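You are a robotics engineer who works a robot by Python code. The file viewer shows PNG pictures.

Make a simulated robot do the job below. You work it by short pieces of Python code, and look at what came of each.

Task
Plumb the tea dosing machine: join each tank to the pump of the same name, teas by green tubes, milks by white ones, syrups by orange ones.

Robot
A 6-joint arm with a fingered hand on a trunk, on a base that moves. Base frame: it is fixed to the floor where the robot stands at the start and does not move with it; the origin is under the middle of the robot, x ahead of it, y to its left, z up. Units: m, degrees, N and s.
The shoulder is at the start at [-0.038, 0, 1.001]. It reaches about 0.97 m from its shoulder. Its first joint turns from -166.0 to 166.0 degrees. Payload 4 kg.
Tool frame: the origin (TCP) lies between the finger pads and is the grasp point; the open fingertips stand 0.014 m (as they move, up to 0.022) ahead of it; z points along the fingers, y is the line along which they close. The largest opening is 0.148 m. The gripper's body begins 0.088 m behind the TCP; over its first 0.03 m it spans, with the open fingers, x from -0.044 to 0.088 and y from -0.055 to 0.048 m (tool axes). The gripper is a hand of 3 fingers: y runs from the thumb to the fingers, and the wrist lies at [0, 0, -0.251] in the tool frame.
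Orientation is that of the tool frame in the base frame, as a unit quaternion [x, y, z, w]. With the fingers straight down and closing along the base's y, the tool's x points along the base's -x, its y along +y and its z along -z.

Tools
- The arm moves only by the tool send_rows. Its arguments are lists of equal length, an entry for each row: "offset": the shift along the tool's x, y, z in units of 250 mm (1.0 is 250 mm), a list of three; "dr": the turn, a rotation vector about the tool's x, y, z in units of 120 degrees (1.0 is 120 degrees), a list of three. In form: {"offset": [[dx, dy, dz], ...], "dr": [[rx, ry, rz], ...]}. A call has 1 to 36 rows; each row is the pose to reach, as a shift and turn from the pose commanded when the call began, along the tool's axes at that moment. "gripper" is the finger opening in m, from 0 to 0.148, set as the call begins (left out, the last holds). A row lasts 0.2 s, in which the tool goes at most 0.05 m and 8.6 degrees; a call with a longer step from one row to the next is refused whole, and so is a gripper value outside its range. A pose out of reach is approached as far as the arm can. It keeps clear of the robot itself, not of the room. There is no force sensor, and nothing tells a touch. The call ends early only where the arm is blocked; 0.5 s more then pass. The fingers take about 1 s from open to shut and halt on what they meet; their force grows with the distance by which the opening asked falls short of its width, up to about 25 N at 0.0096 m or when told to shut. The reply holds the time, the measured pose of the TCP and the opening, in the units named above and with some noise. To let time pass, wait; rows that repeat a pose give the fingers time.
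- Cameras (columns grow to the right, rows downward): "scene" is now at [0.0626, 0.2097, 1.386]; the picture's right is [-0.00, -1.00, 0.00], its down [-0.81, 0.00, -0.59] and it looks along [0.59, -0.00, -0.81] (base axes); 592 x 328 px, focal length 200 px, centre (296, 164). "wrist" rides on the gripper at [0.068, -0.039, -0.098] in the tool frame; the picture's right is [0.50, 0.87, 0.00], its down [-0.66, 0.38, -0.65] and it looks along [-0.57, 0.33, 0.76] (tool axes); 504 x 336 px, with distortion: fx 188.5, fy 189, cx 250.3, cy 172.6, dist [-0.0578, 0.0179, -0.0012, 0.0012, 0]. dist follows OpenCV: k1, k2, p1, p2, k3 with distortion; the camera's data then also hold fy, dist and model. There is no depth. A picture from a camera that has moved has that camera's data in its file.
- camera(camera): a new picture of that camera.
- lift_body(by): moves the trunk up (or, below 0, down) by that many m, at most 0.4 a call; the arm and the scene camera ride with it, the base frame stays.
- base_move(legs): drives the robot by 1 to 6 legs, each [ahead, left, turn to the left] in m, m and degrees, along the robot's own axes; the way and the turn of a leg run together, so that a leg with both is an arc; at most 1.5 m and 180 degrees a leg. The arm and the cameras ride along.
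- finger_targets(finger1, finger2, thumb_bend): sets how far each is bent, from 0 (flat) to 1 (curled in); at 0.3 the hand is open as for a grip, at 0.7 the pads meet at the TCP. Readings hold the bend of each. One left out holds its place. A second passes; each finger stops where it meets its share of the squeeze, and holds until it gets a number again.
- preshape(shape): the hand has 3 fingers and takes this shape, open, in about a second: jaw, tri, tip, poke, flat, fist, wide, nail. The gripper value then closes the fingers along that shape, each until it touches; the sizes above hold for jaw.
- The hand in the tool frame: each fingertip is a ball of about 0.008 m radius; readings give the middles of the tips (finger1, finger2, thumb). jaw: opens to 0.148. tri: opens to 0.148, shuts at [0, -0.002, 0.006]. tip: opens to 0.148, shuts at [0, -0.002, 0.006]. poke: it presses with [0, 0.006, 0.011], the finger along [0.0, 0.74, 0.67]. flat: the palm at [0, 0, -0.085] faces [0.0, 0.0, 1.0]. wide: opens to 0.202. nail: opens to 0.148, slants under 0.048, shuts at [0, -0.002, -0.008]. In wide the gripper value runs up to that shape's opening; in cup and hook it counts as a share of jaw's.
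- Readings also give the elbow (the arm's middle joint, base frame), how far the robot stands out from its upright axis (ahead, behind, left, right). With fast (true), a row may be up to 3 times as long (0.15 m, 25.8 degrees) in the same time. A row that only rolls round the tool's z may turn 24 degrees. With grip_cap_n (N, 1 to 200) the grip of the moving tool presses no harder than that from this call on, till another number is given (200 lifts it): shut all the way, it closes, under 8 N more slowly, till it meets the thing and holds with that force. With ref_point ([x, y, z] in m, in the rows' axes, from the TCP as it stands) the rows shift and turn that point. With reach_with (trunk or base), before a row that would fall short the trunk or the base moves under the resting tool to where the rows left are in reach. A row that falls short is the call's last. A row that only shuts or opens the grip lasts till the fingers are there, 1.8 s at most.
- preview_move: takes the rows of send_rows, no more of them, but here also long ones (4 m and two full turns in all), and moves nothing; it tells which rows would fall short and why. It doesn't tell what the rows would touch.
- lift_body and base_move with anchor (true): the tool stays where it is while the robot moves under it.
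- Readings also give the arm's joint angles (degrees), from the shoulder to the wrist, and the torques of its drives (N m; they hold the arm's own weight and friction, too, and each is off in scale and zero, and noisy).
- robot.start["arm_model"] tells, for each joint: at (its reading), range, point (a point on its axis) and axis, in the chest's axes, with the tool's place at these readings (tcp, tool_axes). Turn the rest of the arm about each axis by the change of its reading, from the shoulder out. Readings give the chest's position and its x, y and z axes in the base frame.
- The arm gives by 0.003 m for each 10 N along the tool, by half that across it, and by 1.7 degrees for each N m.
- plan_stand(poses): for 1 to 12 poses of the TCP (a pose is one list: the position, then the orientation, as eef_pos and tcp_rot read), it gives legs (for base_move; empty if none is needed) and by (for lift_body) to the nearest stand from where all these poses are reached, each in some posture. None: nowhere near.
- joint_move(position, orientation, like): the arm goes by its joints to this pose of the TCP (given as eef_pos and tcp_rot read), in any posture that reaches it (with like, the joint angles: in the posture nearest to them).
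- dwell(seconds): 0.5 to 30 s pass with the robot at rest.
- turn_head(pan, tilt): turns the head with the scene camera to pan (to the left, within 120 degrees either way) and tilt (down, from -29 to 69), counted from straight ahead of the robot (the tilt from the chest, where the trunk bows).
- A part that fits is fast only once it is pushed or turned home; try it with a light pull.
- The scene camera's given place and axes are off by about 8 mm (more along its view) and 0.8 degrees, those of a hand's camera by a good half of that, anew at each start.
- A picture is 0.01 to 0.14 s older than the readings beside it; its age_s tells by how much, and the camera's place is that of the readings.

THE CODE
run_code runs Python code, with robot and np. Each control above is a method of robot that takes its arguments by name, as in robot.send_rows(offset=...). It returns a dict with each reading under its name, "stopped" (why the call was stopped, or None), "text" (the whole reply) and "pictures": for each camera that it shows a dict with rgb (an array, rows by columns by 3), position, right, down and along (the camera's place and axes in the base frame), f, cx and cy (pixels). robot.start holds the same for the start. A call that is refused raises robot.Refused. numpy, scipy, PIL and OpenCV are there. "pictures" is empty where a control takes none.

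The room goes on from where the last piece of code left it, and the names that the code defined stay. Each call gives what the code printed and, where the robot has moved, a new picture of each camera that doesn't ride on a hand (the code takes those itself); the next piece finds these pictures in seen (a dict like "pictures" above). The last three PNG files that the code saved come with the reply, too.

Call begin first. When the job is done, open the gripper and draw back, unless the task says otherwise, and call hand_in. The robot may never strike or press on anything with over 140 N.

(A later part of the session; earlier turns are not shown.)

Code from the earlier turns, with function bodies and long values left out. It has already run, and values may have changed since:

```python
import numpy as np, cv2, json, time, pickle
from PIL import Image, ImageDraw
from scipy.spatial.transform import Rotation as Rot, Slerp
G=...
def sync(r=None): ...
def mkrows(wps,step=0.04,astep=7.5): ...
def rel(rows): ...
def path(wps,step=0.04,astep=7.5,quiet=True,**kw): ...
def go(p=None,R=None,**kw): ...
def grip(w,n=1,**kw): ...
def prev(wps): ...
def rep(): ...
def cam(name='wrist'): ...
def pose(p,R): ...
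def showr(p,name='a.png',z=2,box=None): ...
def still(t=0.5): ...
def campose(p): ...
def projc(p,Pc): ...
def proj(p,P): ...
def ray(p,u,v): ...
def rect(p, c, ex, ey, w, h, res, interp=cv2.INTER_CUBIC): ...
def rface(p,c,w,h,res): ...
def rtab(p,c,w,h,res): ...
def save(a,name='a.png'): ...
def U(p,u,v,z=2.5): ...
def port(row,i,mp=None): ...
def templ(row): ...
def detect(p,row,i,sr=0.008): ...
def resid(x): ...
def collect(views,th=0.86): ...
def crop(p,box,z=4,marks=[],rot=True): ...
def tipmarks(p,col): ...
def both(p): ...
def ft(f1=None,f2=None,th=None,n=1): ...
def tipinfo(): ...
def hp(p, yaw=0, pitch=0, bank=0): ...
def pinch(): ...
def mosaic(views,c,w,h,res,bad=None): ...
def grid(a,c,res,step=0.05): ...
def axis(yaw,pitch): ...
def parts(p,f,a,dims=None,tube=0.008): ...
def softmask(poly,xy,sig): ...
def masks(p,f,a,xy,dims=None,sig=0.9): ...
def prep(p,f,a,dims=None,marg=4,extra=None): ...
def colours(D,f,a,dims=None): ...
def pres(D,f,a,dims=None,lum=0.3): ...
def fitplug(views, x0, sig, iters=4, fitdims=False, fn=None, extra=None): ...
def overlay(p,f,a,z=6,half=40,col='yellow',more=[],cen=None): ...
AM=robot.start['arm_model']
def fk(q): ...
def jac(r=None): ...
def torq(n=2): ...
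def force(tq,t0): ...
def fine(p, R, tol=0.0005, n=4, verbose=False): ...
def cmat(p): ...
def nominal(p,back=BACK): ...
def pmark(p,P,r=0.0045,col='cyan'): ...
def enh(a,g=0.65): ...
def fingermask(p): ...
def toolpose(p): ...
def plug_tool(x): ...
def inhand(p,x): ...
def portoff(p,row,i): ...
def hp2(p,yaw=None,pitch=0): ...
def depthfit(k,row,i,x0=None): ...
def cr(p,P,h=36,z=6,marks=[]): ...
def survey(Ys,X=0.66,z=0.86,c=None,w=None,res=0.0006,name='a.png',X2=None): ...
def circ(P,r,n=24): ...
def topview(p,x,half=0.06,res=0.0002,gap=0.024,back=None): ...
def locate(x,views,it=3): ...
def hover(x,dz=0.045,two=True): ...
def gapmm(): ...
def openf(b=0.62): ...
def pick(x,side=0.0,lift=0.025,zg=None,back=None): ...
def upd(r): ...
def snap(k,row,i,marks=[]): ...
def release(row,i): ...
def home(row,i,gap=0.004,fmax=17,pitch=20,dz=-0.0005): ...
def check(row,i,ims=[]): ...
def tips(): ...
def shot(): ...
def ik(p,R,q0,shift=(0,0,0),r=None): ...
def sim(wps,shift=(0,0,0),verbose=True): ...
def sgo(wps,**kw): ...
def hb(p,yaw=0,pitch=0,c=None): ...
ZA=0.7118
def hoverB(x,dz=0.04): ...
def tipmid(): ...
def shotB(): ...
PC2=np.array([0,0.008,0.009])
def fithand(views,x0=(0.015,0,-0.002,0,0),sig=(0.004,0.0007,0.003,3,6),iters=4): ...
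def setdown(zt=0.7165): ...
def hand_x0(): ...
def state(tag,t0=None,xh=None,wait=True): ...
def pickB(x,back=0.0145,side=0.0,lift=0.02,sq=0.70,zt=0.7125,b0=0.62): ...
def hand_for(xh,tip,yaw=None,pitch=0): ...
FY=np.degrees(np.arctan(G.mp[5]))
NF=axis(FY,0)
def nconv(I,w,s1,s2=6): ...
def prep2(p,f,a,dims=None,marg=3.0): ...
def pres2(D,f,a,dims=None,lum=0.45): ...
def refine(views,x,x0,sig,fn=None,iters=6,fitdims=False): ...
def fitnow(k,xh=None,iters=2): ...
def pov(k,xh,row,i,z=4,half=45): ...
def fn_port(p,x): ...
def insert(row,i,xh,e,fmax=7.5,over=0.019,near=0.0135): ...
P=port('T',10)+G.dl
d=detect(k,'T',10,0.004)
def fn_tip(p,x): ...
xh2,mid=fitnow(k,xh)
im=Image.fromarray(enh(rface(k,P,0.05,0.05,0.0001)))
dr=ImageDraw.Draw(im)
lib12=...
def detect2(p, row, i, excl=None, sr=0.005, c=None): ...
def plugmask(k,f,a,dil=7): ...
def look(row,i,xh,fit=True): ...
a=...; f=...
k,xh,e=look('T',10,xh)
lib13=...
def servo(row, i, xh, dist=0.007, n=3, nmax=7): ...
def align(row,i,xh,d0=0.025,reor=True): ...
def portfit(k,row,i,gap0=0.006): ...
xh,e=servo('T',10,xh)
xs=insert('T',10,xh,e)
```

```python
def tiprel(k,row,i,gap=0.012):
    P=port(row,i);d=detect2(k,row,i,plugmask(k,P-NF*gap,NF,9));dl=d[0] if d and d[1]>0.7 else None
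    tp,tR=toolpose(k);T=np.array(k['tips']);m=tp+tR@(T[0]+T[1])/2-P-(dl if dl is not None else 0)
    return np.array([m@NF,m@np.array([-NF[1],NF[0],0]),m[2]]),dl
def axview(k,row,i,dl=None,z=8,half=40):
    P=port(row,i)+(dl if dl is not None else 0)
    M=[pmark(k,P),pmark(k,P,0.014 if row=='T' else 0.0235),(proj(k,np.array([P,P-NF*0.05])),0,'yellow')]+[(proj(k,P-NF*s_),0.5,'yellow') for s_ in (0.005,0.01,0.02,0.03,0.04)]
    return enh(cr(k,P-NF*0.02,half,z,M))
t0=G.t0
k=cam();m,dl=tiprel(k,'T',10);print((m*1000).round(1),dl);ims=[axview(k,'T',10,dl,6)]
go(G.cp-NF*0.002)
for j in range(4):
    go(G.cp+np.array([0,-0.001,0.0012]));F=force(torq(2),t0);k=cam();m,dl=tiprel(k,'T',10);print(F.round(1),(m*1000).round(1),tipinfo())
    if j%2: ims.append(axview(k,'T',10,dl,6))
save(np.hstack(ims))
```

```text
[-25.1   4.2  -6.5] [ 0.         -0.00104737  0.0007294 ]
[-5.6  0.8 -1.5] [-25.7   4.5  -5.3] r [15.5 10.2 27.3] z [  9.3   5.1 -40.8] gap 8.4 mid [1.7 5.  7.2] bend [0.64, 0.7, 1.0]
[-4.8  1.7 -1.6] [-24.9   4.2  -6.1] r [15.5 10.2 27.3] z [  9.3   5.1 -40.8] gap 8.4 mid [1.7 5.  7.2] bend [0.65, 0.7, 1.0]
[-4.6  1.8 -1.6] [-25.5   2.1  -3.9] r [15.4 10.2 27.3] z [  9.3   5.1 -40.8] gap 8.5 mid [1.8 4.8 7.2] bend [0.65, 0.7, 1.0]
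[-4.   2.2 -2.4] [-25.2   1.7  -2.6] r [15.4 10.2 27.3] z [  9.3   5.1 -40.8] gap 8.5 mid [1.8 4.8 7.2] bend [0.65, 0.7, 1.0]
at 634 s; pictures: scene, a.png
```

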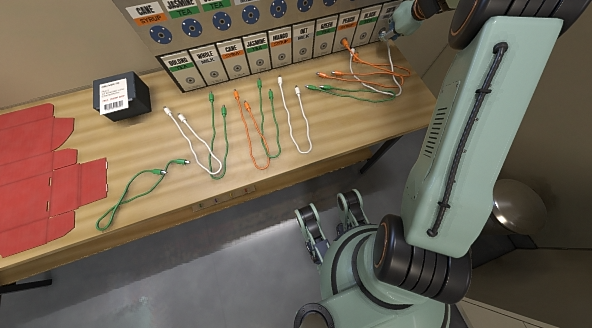

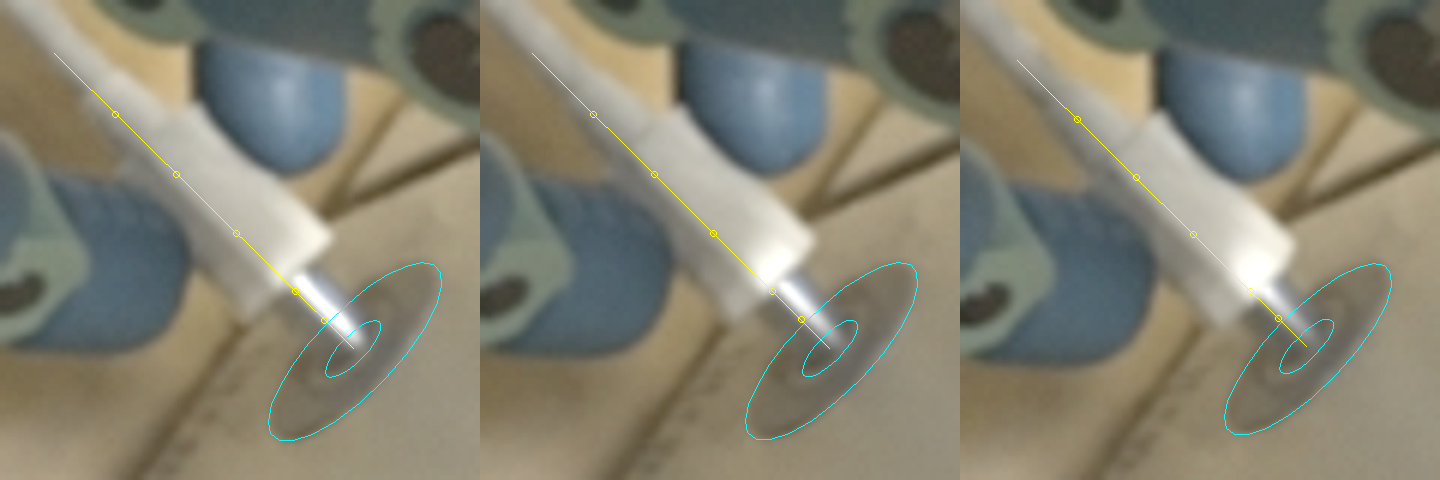

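```python
ims=[]
for j in range(7):
    go(G.cp+NF*0.0012);F=force(torq(2),t0);k=cam();m,dl=tiprel(k,'T',10,0.01);print(F.round(1),(m*1000).round(1),tipinfo())
    ims.append(axview(k,'T',10,dl,4.5))
    if F[0]<-9 or m[0]>-0.017: break
save(np.hstack(ims[-4:]))
```

```text
[-5.7  2.2 -2.2] [-24.9   0.3  -0.5] r [15.4 10.2 27.3] z [  9.3   5.1 -40.8] gap 8.5 mid [1.8 4.8 7.2] bend [0.65, 0.69, 1.0]
[-6.6  2.3 -1.2] [-24.2   0.2  -1.8] r [15.4 10.1 27.3] z [  9.3   5.9 -40.8] gap 8.0 mid [1.9 5.1 7.6] bend [0.65, 0.69, 1.0]
[-6.9  2.  -0.7] [-22.5   0.8  -3.5] r [16.2 10.1 28.2] z [  9.7   5.9 -41.9] gap 8.4 mid [2.  5.8 7.8] bend [0.65, 0.69, 1.0]
[-8.   1.4 -0.5] [-22.2   1.   -3.6] r [16.2 10.1 28.2] z [  9.7   5.9 -41.9] gap 8.4 mid [2.  5.8 7.8] bend [0.64, 0.69, 1.0]
[-9.9  1.5 -0.3] [-21.8   0.5  -2.7] r [16.2 10.1 28.2] z [  9.7   5.9 -41.9] gap 8.4 mid [2.  5.8 7.8] bend [0.64, 0.69, 1.0]
at 639 s; pictures: scene, a.png
```

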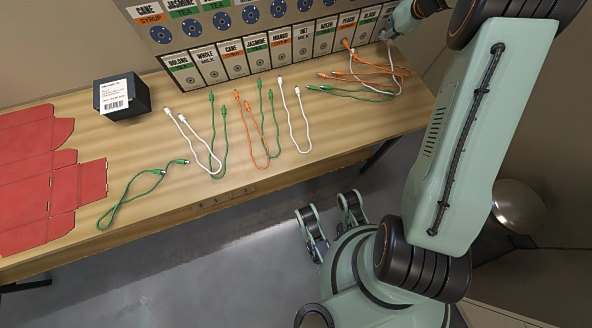

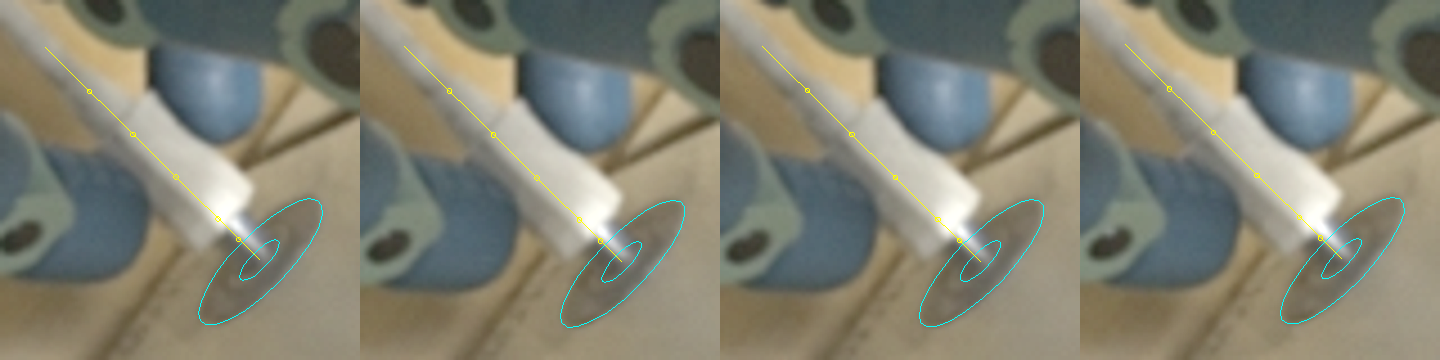

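```python
ims=[]
def rot_about(c,rv):
    Rr=Rot.from_rotvec(rv,degrees=True).as_matrix();return c+Rr@(G.cp-c),Rr@G.cR
for j in range(8):
    p_,R_=rot_about(G.cp+G.cR@PC2,[0,-1.0,0])
    go(p_+NF*0.0012+np.r_[0,np.clip(F[1:]*0.0003,-.0006,.0006)],R_);F=force(torq(2),t0);k=cam();m,dl=tiprel(k,'T',10,0.006);print(F.round(1),(m*1000).round(1),tipinfo())
    ims.append(axview(k,'T',10,dl,4.5))
    if F[0]<-15 or m[0]>-0.0135 or gapmm()<5: break
save(np.hstack(ims[-4:]))
```

```text
[-10.9   0.3  -0.3] [-21.8   1.1  -3.2] r [16.8 10.8 28.2] z [  9.    4.8 -41.9] gap 9.0 mid [2.  6.6 6.9] bend [0.64, 0.69, 1.0]
[-11.6   1.4  -1.2] [-21.4   0.4  -2.3] r [17.  10.8 28.2] z [  9.6   4.8 -41.9] gap 9.2 mid [2.1 6.8 7.2] bend [0.64, 0.69, 1.0]
[-12.8   0.7  -0.3] [-20.1   0.9  -3. ] r [17.  10.8 27.6] z [  9.6   4.8 -39.8] gap 9.2 mid [2.1 6.8 7.2] bend [0.64, 0.69, 1.0]
[-12.4  -0.2  -0.5] [-18.6   1.3  -3. ] r [17.  10.8 27.7] z [  9.6   4.8 -40.5] gap 9.2 mid [2.1 6.8 7.2] bend [0.64, 0.69, 1.0]
[-12.3   0.6   0. ] [-18.3   0.7  -2. ] r [17.  10.8 27.8] z [  9.6   4.8 -41.2] gap 9.2 mid [2.1 6.8 7.2] bend [0.64, 0.69, 1.0]
[-13.3   0.7  -0.1] [-16.8  -0.5  -0.7] r [17.  10.8 28.1] z [  9.6   4.8 -41.1] gap 9.2 mid [2.1 6.8 7.2] bend [0.64, 0.69, 1.0]
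[-13.3  -0.3   0.5] [-16.    0.5  -1.8] r [17.  10.8 28. ] z [  9.6   4.8 -41. ] gap 9.2 mid [2.1 6.8 7.2] bend [0.64, 0.69, 1.0]
[-13.4   0.9   0. ] [-15.1   0.1  -2.3] r [17.  10.8 28.3] z [  9.6   4.8 -40.4] gap 9.2 mid [2.1 6.8 7.2] bend [0.64, 0.69, 1.0]
at 647 s; pictures: scene, a.png
```

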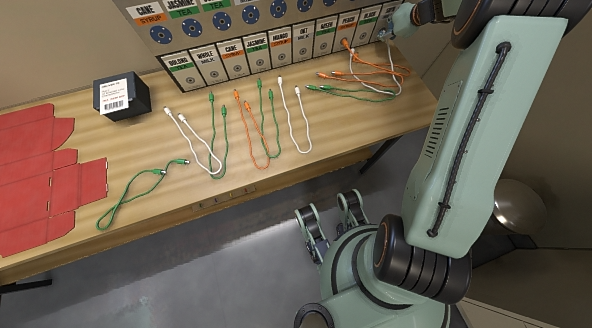

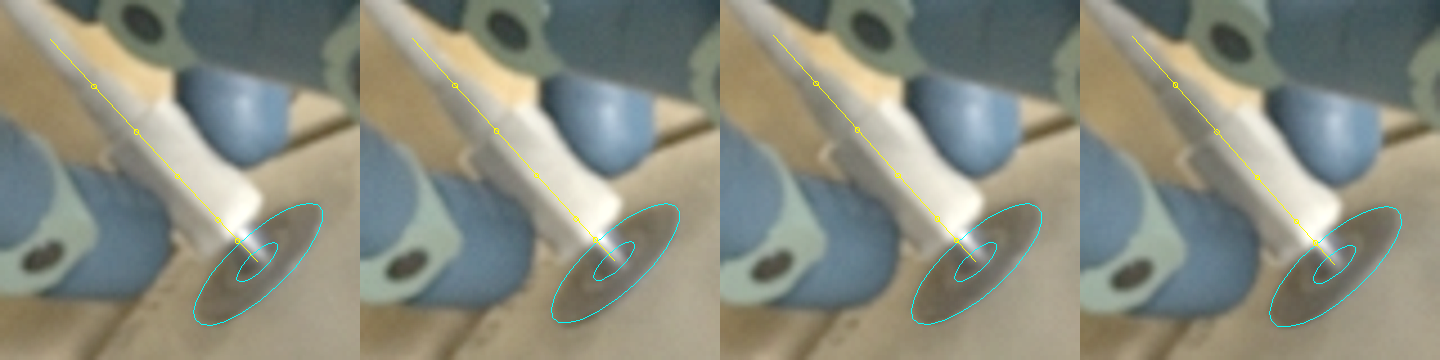

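```python
lib14=r'''
def release():
    F=force(torq(1),G.t0);b=float(np.clip(-F[0]*0.0005,0,0.007))
    go(G.cp-NF*b)
    ft(0.66,0.66);ft(0.635,0.635);openf(0.62)
PCH=np.array([0,0.005,0.007])
def homeB(row,i,gap=0.006,fmax=20,pitch=5,sq=0.73,dz=-0.001,yaw=None):
    P=port(row,i);g=P-NF*(gap+0.023+0.009)+[0,0,dz];yaw=FY if yaw is None else yaw
    go(G.cp-NF*0.006)
    sgo([hb(g,yaw,pitch,PCH)],step=0.006);still()
    k=cam();d=detect2(k,row,i,plugmask(k,P-NF*gap,NF,9))
    if d and d[1]>0.7:
        tp,tR=toolpose(k);e=tp+tR@PCH-(g+d[0]);go(G.cp-0.7*np.array([0,e[1],e[2]]));print('shift',(e*1000).round(1))
    t0=torq(3);G.t0=t0;ims=[axview(k,row,i,d[0] if d else None,4.5)]
    ft(0.69,0.69);ft(sq,sq,None,2);F=force(torq(2),t0);k=cam();m,dl=tiprel(k,row,i,gap);print(F.round(1),(m*1000).round(1),tipinfo());ims.append(axview(k,row,i,dl,4.5));out=[]
    for n in range(1,20):
        go(G.cp+NF*0.0018+np.array([0,np.clip(F[1]*0.0003,-.0008,.0008),np.clip(F[2]*0.0003,-.001,.001)]));F=force(torq(1),t0)
        mid=tipmid()-P;out.append('%s@%s g%.0f'%(np.round(F,1).tolist(),np.round(mid*1000,1).tolist(),gapmm()))
        if F[0]<-fmax or mid[0]>-0.019: break
    print('\n'.join(out));k=cam();m,dl=tiprel(k,row,i,0.001);ims+=[axview(k,row,i,dl,4.5),enh(cr(k,P-0.02*NF,40,4.5))];save(np.hstack(ims))
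    return ims
'''
exec(lib14);open('lib14.py','w').write(lib14)
release();ims=homeB('T',10)
```

```text
[-2.2  0.9 -0.1] [-40.5  -3.4   5.1] r [ 9.6  6.7 27.6] z [  5.3   4.5 -37.6] gap -1.0 mid [1.7 3.  4.9] bend [0.69, 0.71, 1.0]
STOP None err [-11.7  -1.6   4.9] 0.6
Traceback (most recent call last):
  File "code70", line 25, in <module>
    release();ims=homeB('T',10)
                  ~~~~~^^^^^^^^
RuntimeError: move stopped: time_s: 664.4
eef_pos: [0.8682, -0.1687, 0.7667]
tcp_rot: [0.741, -0.555, 0.225, -0.304]
width: 0.0353
shape: fingers
bend: [0.69, 0.7, 1.0]
fingertips: [[0.0082, 0.0052, 0.0051], [-0.009, 0.0021, 0.004], [-0.0002, 0.0284, -0.0387]]
joint angles: [39.1, 32.0, 0.0, 84.2, 71.4, 35.0, 88.6]
joint torques: [-6.81, -24.69, -0.25, -18.73, 3.12, 0.08, 0.06]
elbow: [0.4356, -0.0768, 1.1203]
joints allow a turn about the tool's z of: [80.0, -260.0]
trunk travel left (down, up): [-0.03, 0.287]
robot x, y, heading: [0.1765, 0.0007, 15.7]
stands out: [0.635, 0.312, 0.346, 0.445]
chest position: [0.1313, -0.0131, 0.8829]
chest axes: [[0.9347, 0.2623, -0.2397], [-0.2702, 0.9628, 0.0001], [0.2308, 0.0647, 0.9708]]
head pan, tilt: [-19.9, 68.7]
at 664 s; pictures: scene
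```

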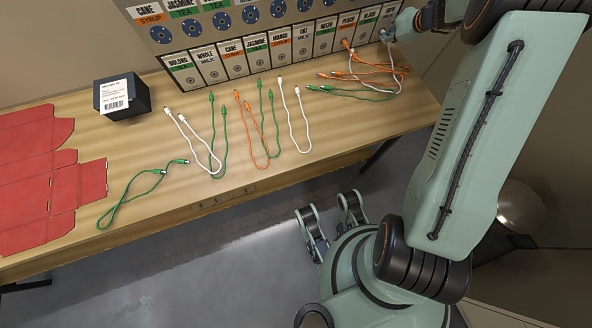

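```python
src=open('lib.py').read().replace("e>0.012 or ea>5","e>getattr(G,'etol',0.012) or ea>5")
exec(src[src.index('def path'):src.index('def go(')])
F=force(torq(2),G.t0);k=cam();m,dl=tiprel(k,'T',10,0.002);print(F.round(1),(m*1000).round(1))
for l in G.log[-16:]: print(force(l[2],G.t0).round(1),end=' ')
save(np.hstack([axview(k,'T',10,dl,7),enh(cr(k,port('T',10)-0.02*NF,40,7))]))
```

```text
[-25.9  -0.   -1. ] [-31.1   2.1   6.7]
[-1.4  1.  -1.2] [-2.   1.  -0.5] [-2.3  0.8  0. ] [-2.1  0.7 -0.2] [-4.1  0.6 -0.5] [-6.6  0.2  0. ] [-8.3  0.1 -0.2] [-10.2   0.3  -0.7] [-12.    1.4  -0.8] [-13.1   1.   -0.2] [-11.5   0.3  -2. ] [-12.9   1.4   2.2] [-14.8   2.3   3.5] [-16.5  -0.2   1.2] [-27.    0.3  -0.4] [-24.8  -0.4  -1.6]
at 665 s; pictures: scene, a.png
```

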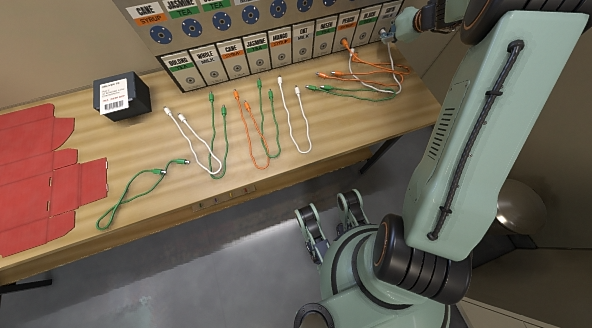

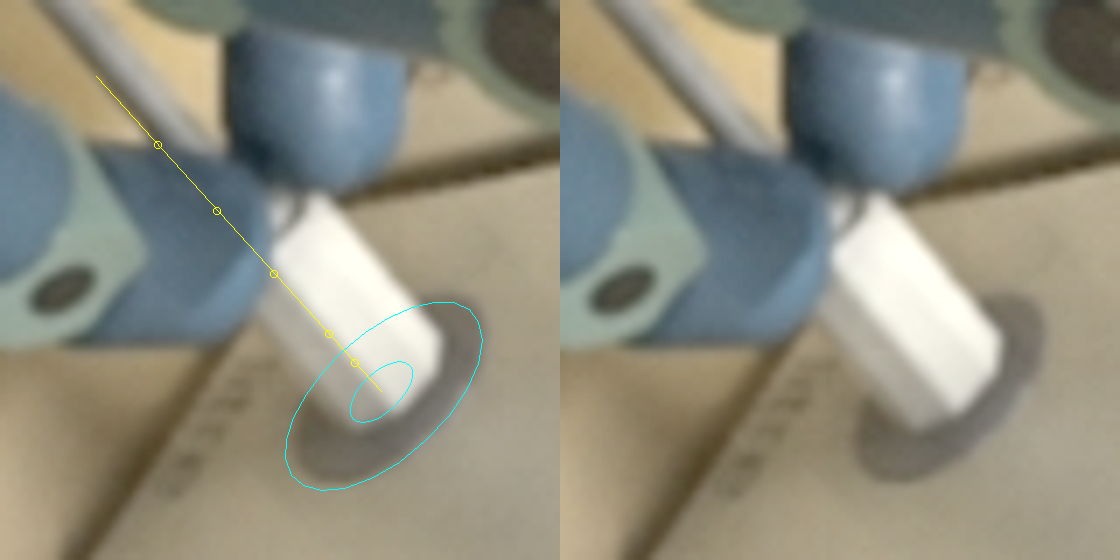

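```python
def leave(row,i):
    F=force(torq(1),G.t0);G.etol=0.03
    go(G.cp-NF*(0.004+max(0,-F[0])*0.0006),step=0.008);G.etol=0.012
    ft(0.66,0.66);openf(0.615)
    go(G.cp+np.array([-0.012,0,0.022]),step=0.012);still();k=cam()
    save(enh(cr(k,port(row,i)-0.01*NF,30,8,[pmark(k,port(row,i),0.014 if row=='T' else 0.0235)])),'b.png')
    go(G.cp+np.array([-0.02,0,0.02]),step=0.02)
leave('T',10)
HMB=np.zeros((336,504),bool);HMB[115:]=True;HMB[:, :0]=True
def surveyB(pts,c,w,h=0.40,res=0.0006,name='a.png',yaw=0):
    vs=[]
    for X,Y in pts:
        sgo([hb((X,Y,0.86),yaw,5)]);still();vs.append(cam())
    save(grid(enh(mosaic(vs,c,w,h,res),0.8),c,res),name);G.sv=vs
    return vs
m_=np.zeros((336,504),np.uint8)
for poly_ in ([(215,60),(360,60),(360,325),(470,365),(480,425),(380,435),(270,390)],[(395,205),(490,225),(480,140),(540,140),(540,245),(585,250),(650,100),(810,70),(630,350),(545,335),(485,335),(400,275)],[(140,0),(880,0),(810,90),(520,160),(215,90)]):
    q=np.array(poly_,float);cv2.fillPoly(m_,[np.round(np.stack([503.5-q[:,0]/2,335.5-q[:,1]/2],1)).astype(np.int32)],1)
HM=cv2.dilate(m_,np.ones((13,13),np.uint8))>0
sv=surveyB([(0.70,-0.36),(0.58,-0.36),(0.58,-0.22),(0.70,-0.22)],(0.65,-0.22,ZA),0.55)
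```

```text
STOP None err [ -2.8 -21.6   3.3] 0.2
Traceback (most recent call last):
  File "code72", line 21, in <module>
    sv=surveyB([(0.70,-0.36),(0.58,-0.36),(0.58,-0.22),(0.70,-0.22)],(0.65,-0.22,ZA),0.55)
  File "code72", line 14, in surveyB
    sgo([hb((X,Y,0.86),yaw,5)]);still();vs.append(cam())
    ~~~^^^^^^^^^^^^^^^^^^^^^^^^
RuntimeError: move stopped: time_s: 674.7
eef_pos: [0.6223, -0.0802, 0.8737]
tcp_rot: [0.734, -0.561, 0.233, -0.303]
width: 0.0366
shape: fingers
bend: [0.61, 0.61, 1.0]
fingertips: [[0.021, 0.0118, 0.006], [-0.0212, 0.0112, 0.0063], [-0.0008, 0.0283, -0.0389]]
joint angles: [44.8, -11.6, 0.0, 132.3, 77.7, 37.8, 78.7]
joint torques: [0.29, -7.85, -0.56, -8.7, 0.42, 0.21, 0.12]
elbow: [0.2162, 0.0381, 1.2439]
out of reach, approached as far as the arm can: row 4 (row 4: the arm would meet the robot's body; short by 0.022 m and 0.0 degrees)
joints allow a turn about the tool's z of: [90.0, 0.0]
trunk travel left (down, up): [-0.03, 0.287]
robot x, y, heading: [0.1766, 0.0006, 15.7]
stands out: [0.417, 0.311, 0.345, 0.292]
chest position: [0.1323, -0.0138, 0.8817]
chest axes: [[0.9343, 0.2624, -0.2415], [-0.2703, 0.9628, 0.0001], [0.2325, 0.0652, 0.9704]]
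head pan, tilt: [-19.9, 68.7]
at 675 s; pictures: scene, b.png
```

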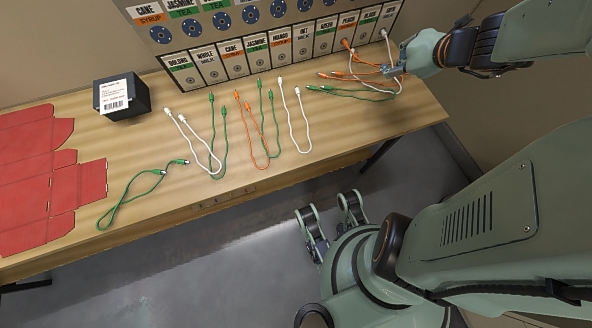

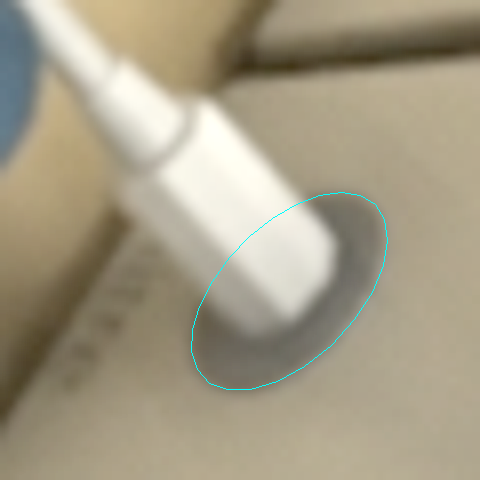

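```python
sync()
def sgo(wps,**kw):
    if not sim(wps,verbose=False): raise RuntimeError('path not ok')
    rows=mkrows(wps,0.05,12)
    if len(rows)<=36 and max(Rot.from_matrix(G.cR.T@R).magnitude() for p,R in rows)<2.0:
        off,dr=rel(rows);t=robot.preview_move(offset=off,dr=dr)['text']
        if not t.startswith('every row'): print(t);raise RuntimeError('preview failed')
    return path(wps,**kw)
def surveyB(pts,c,w,h=0.40,res=0.0006,name='a.png',yaw=0,pitch=-5,z=0.86):
    vs=[]
    for X,Y in pts:
        sgo([hb((X,Y,z),yaw,pitch)]);still();vs.append(cam())
    save(grid(enh(mosaic(vs,c,w,h,res),0.8),c,res),name);G.sv=vs
    return vs
sv=surveyB([(0.62,-0.34),(0.74,-0.34),(0.74,-0.2),(0.64,-0.2)],(0.65,-0.22,ZA),0.55,pitch=-12)
```

```text
at 681 s; pictures: scene, a.png
```

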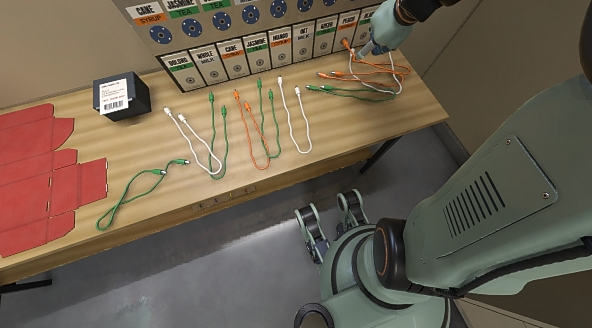

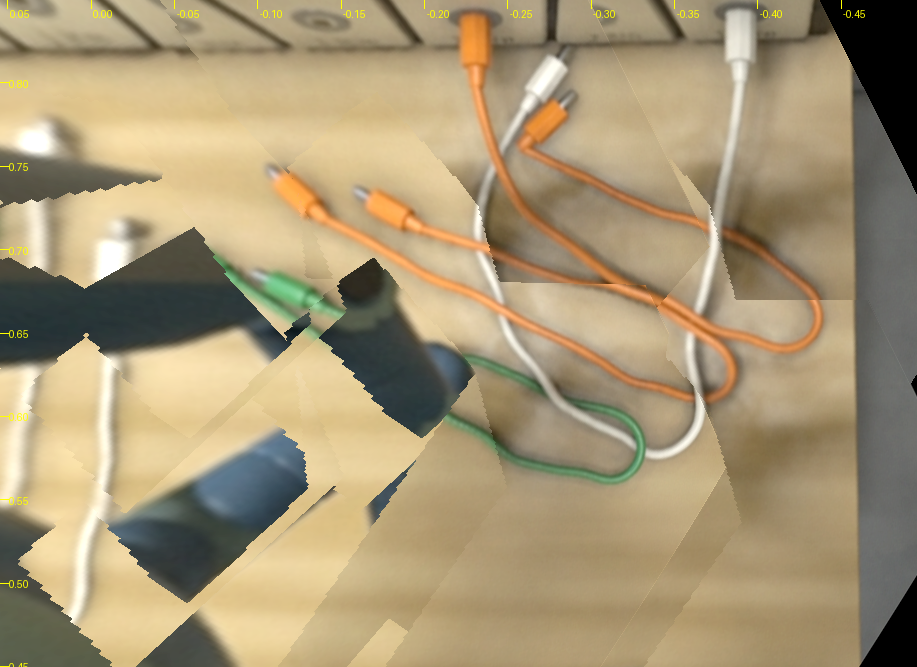

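```python
lib15=r'''
def gfeat(q,ca):
    R=np.eye(3);t=np.zeros(3);Rs=[];ax=[];pt=[]
    for j in range(7):
        a=np.array(AM['axis'][j]);p=np.array(AM['point'][j]);ax.append(R@a);pt.append(R@p+t)
        if np.linalg.norm(a)>0.5:
            Rj=Rot.from_rotvec(a/np.linalg.norm(a)*np.radians(q[j]-AM['at'][j])).as_matrix();t=t+R@(p-Rj@p);R=R@Rj
        Rs.append(R)
    g=np.array(ca)@np.array([0,0,-1.]);out=[]
    for j in range(7):
        u=np.cross(g,ax[j]);out.append(np.r_[1,np.concatenate([Rs[k].T@u if k>=j and k!=2 else np.zeros(3) for k in range(7)])])
    return np.array(out)
def gfit():
    L=G.log[::max(1,len(G.log)//1200)];X=np.array([gfeat(l[0],l[1]) for l in L]);Y=np.array([l[2] for l in L]);G.gc=[];w=np.ones(len(L))
    for it in range(12):
        G.gc=np.array([np.linalg.solve(X[:,j].T@(X[:,j]*w[:,None])+1e-4*np.eye(22),X[:,j].T@(Y[:,j]*w)) for j in range(7)])
        E=Y-(X*G.gc).sum(2);e=np.linalg.norm(E*[1,1,0,1,3,3,3],axis=1);w=1/(1+(e/0.6)**4)
    print('grav',len(L),np.median(np.abs(E),0).round(2))
def fabs_(n=1):
    return force(torq(n),(gfeat(G.last['joint angles'],G.last['chest axes'])*G.gc).sum(1))
'''
exec(lib15);open('lib15.py','w').write(lib15)
gfit();print(fabs_(2).round(1))
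st=np.stack([p['rgb'] for p in sv+G.shots[-8:-6]]).astype(float)
HM=cv2.dilate(cv2.morphologyEx((np.mean([fingermask(p) for p in sv],0)>0.4).astype(np.uint8)|m_,cv2.MORPH_CLOSE,np.ones((13,13),np.uint8)),np.ones((15,15),np.uint8))>0
a_=sv[0]['rgb'].copy();a_[HM]//=2;save(a_[::-1,::-1].copy(),'c.png')
x=np.array([0.742,-0.113,ZA,48,0])
sgo([hb((0.70,-0.17,0.82),45)])
hv=hoverB(x,0.045);x=locate(x,hv);print(x.round(4),G.fit['cost'],fabs_(2).round(1))
save(np.hstack([enh(overlay(p,x[:3],axis(*x[3:]),5,60)) for p in hv]),'b.png')
print(sim([hb((0.70,-0.05,0.78),55),hb((0.66,0.1,0.84),60),hb((0.64,0.3,0.88),65)]))
```

```text
grav 439 [0.2  0.26 0.12 0.25 0.04 0.05 0.02]
[0.3 0.1 0.2]
[ 0.7385 -0.1159  0.7111 48.1262  0.1295] 1.1279815254623817 [-0.  -0.   0.3]
sim ok True end [-29.   5.   0. 102.  33.  32. 118.] margin [135.  84.  99.  34. 102.  63.  54.] min|q6| 32.0 maxstep 4.0 E 0.0
True
at 687 s; pictures: scene, c.png, b.png
```

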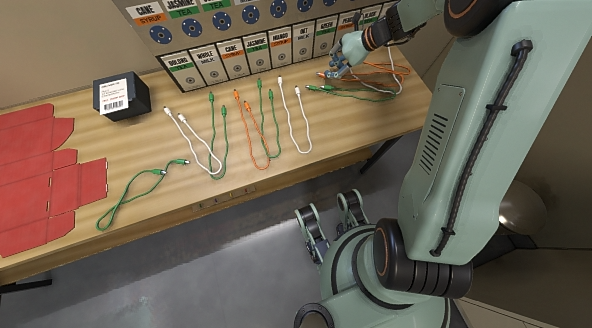

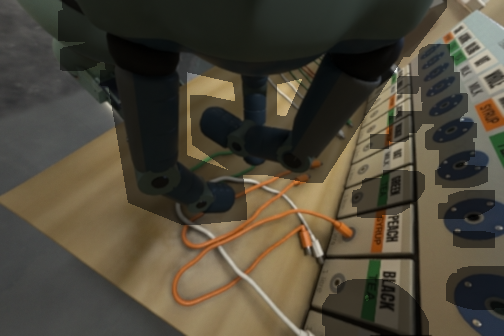

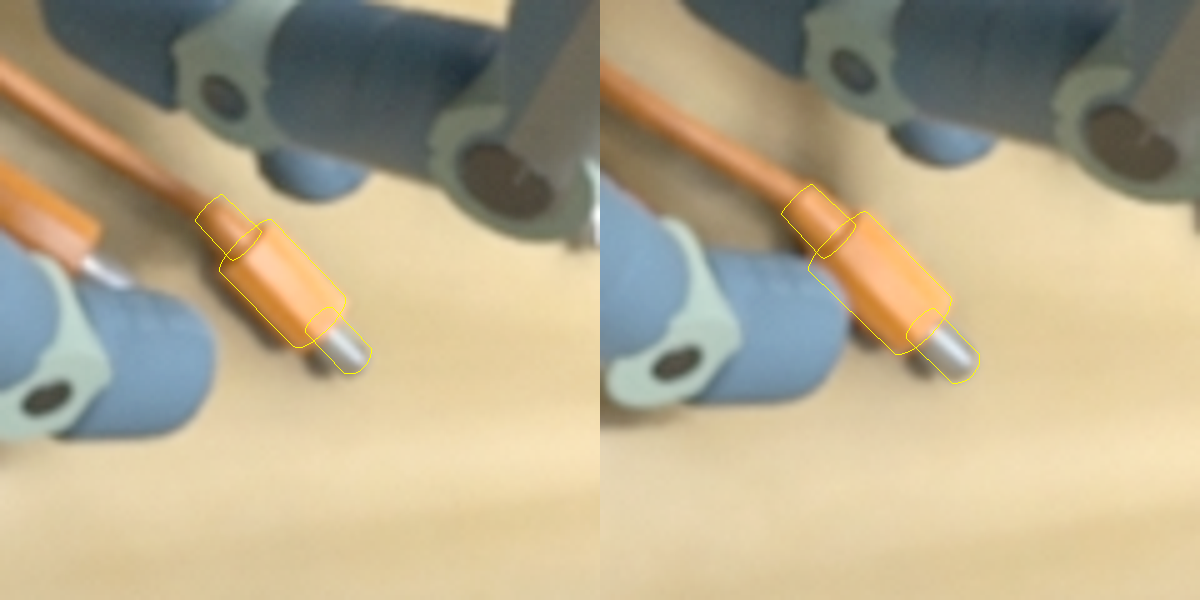

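```python
HM=cv2.dilate(m_,np.ones((13,13),np.uint8))>0
xh=pickB(x,back=0.013,lift=0.015)
ft(0.735,0.735,None,2);xh=state('sq',None,xh)
def scn(box=(150,0,450,200),z=2.4): return crop(cam('scene'),box,z,rot=False)
def pull(wps,fl=3.5,step=0.015):
    for p,R in mkrows(wps,0.03,10):
        go(p,R,step=step);F=fabs_(1);print(pinch().round(3),F.round(1),'g%.0f'%gapmm())
        if np.linalg.norm(F)>fl or gapmm()<5.5: print('halt');return False
    return True
ims=[]
if pull([hb((0.71,-0.04,0.78),55)]):
    ims.append(scn())
    pull([hb((0.68,0.05,0.82),60)])
ims.append(scn());save(np.hstack(ims),'b.png');showr(cam(),'c.png',2)
```

```text
down 0.7124 [ 0.7319 -0.1259  0.7138] [0.5 0.1 2.5]
shut r [15.8 11.5 27.4] z [  9.    8.2 -39.2] gap 9.6 mid [1.8 4.9 8.6] bend [0.65, 0.67, 1.0] [-0.5  0.7  3.1]
up plug [14.4 -2.  -1.9] [-2.  -5.1] tips [ 0.4 -2.8  0.8] rel z -2.7 gap 8.8 [-0.1 -0.5  0.3] cost 0.76
sq plug [17.4  0.7 -6.2] [-1.4  2.7] tips [1.7 1.2 3.6] rel z -9.8 gap 10.4  cost 0.87
[ 0.726 -0.104  0.741] [ 0.6 -0.3 -0.6] g10
[ 0.721 -0.083  0.754] [ 1.2  0.3 -1.8] g10
[ 0.715 -0.062  0.768] [-0.1 -0.9  0.2] g10
[ 0.711 -0.043  0.781] [-0.7 -1.3  0.5] g9
[ 0.703 -0.019  0.792] [-0.1 -0.5 -0.7] g9
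[0.694 0.003 0.801] [ 0.2 -0.7 -0.1] g9
[0.688 0.027 0.811] [ 0.6 -1.  -0.8] g10
[0.681 0.048 0.82 ] [ 0.5 -2.3 -1. ] g8
at 708 s; pictures: scene, a.png, b.png, c.png
```

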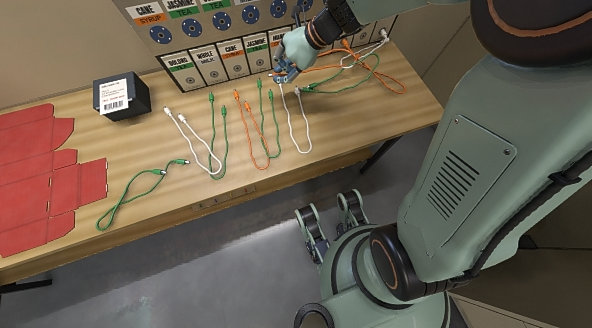

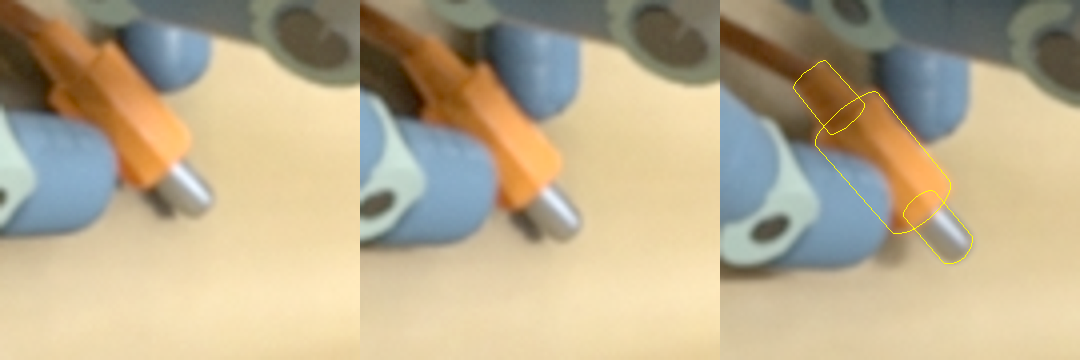

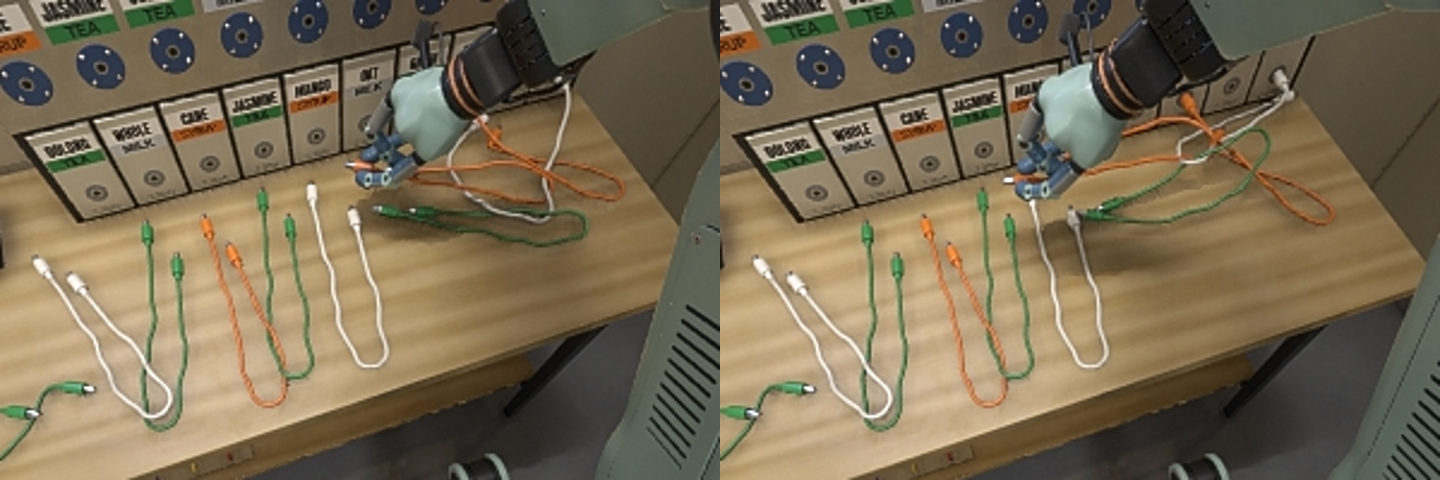

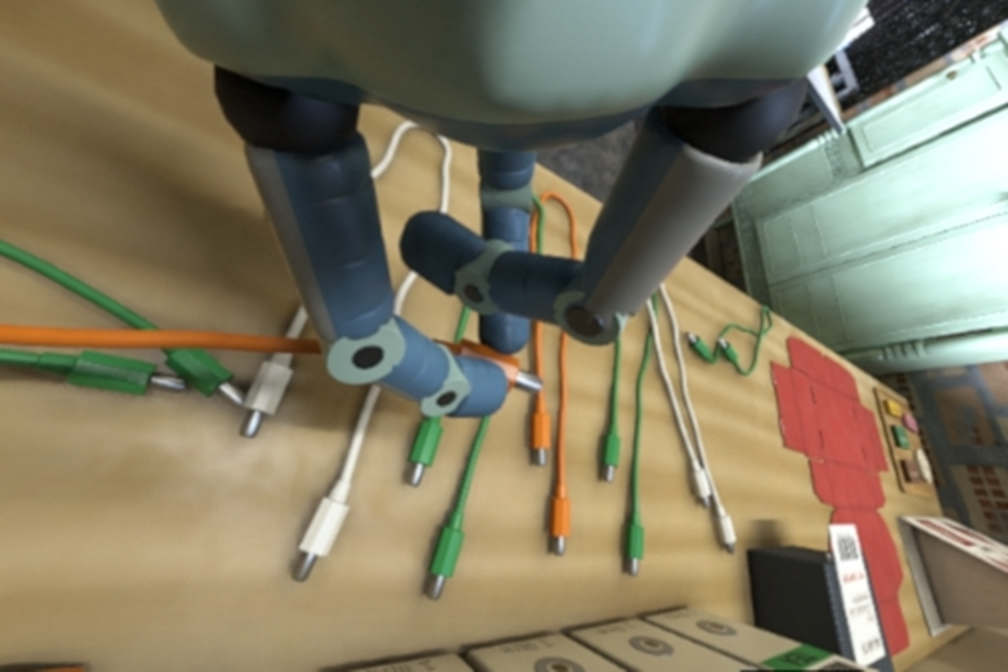

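```python
r=upd(robot.turn_head(pan=-42,tilt=50));k=cam('scene');save(enh(crop(k,(190,70,400,230),6,rot=False),0.8))
```

```text
at 709 s; pictures: scene, a.png
```

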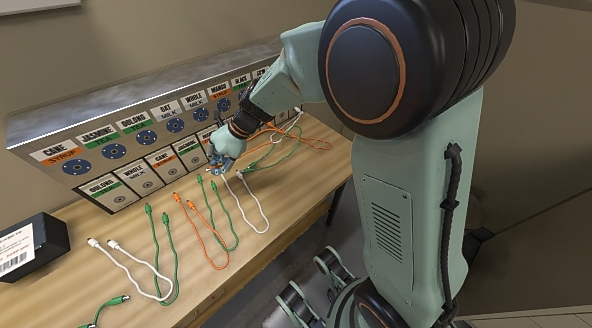

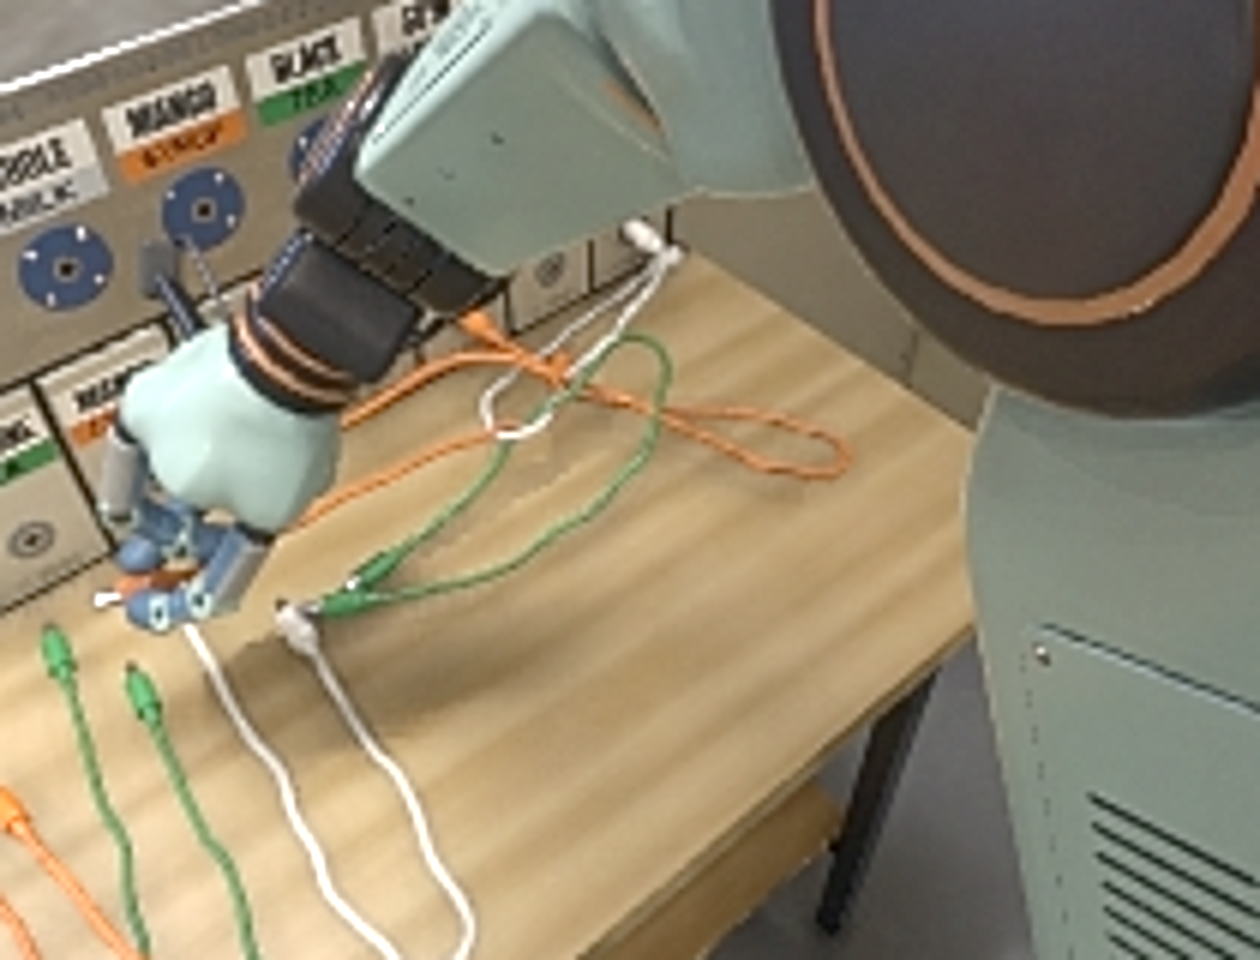

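```python
def scn(box=(200,90,360,210),z=4): return enh(crop(cam('scene'),box,z,rot=False),0.8)
ims=[]
ok=pull([hb((0.655,0.04,0.77),75)],fl=4)
ims.append(scn());G.ims=[];shotB()
if ok:
    for j in range(8):
        go(G.cp+[-0.002,0.01,0],step=0.01);F=fabs_(2);print(pinch().round(3),F.round(1),'g%.0f'%gapmm())
        if np.linalg.norm(F)>4.5 or gapmm()<5: break
ims.append(scn());shotB();save(np.hstack(ims));save(np.hstack(G.ims),'b.png')
```

```text
[0.667 0.043 0.795] [ 0.2 -1.2 -0.1] g8
[0.658 0.039 0.771] [-0.  -1.8  0.5] g8
[0.655 0.048 0.771] [ 1.  -2.2 -0.8] g8
[0.653 0.059 0.771] [ 0.9 -2.6 -0.7] g8
[0.649 0.068 0.77 ] [ 0.9 -3.6 -0.4] g7
[0.648 0.079 0.771] [ 0.2  0.  -0. ] g-4
at 716 s; pictures: scene, a.png, b.png
```

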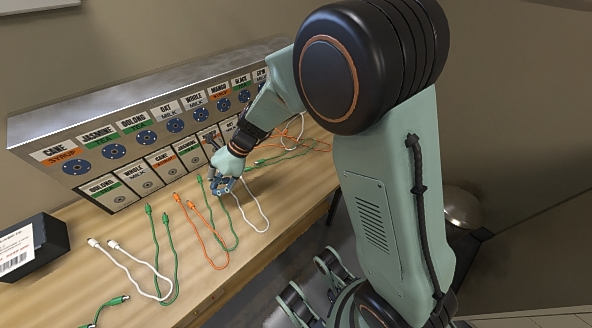

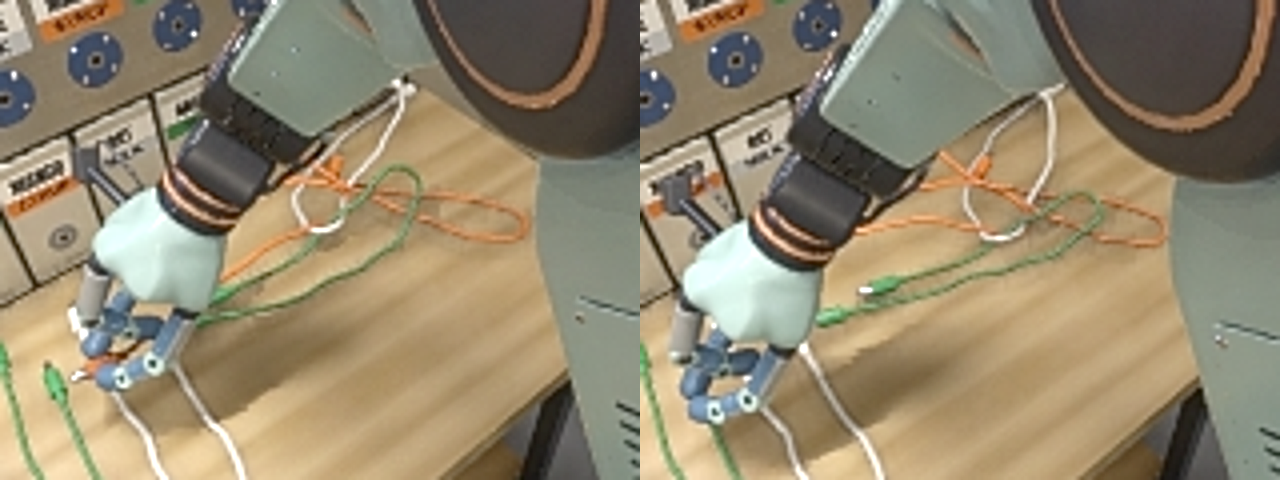

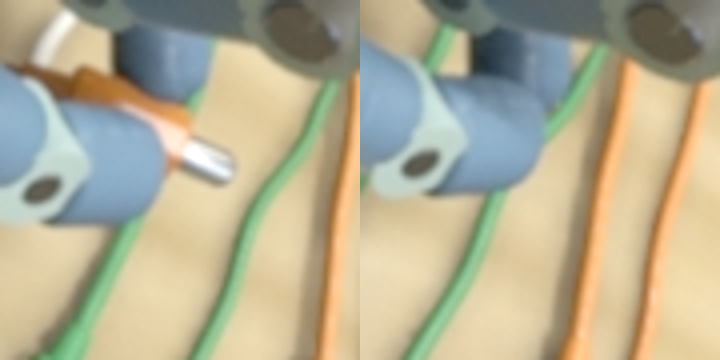

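```python
openf(0.62)
sgo([hb((0.66,0.0,0.86),50),hb((0.68,-0.12,0.88),20,-10)])
r=upd(robot.turn_head(pan=-20,tilt=69))
sv=surveyB([(0.68,-0.14),(0.76,-0.2),(0.66,-0.28),(0.76,-0.36),(0.65,-0.42)],(0.67,-0.2,ZA),0.6,0.36,res=0.0005,pitch=-12)
def showB(p,name,z=2.5):
    Image.fromarray(enh(p['rgb'],0.75)).resize((int(504*z),int(336*z)),Image.LANCZOS).rotate(180).save(name)
showB(sv[3],'b.png');showB(sv[4],'c.png')
```

```text
at 729 s; pictures: scene, a.png, b.png, c.png
```

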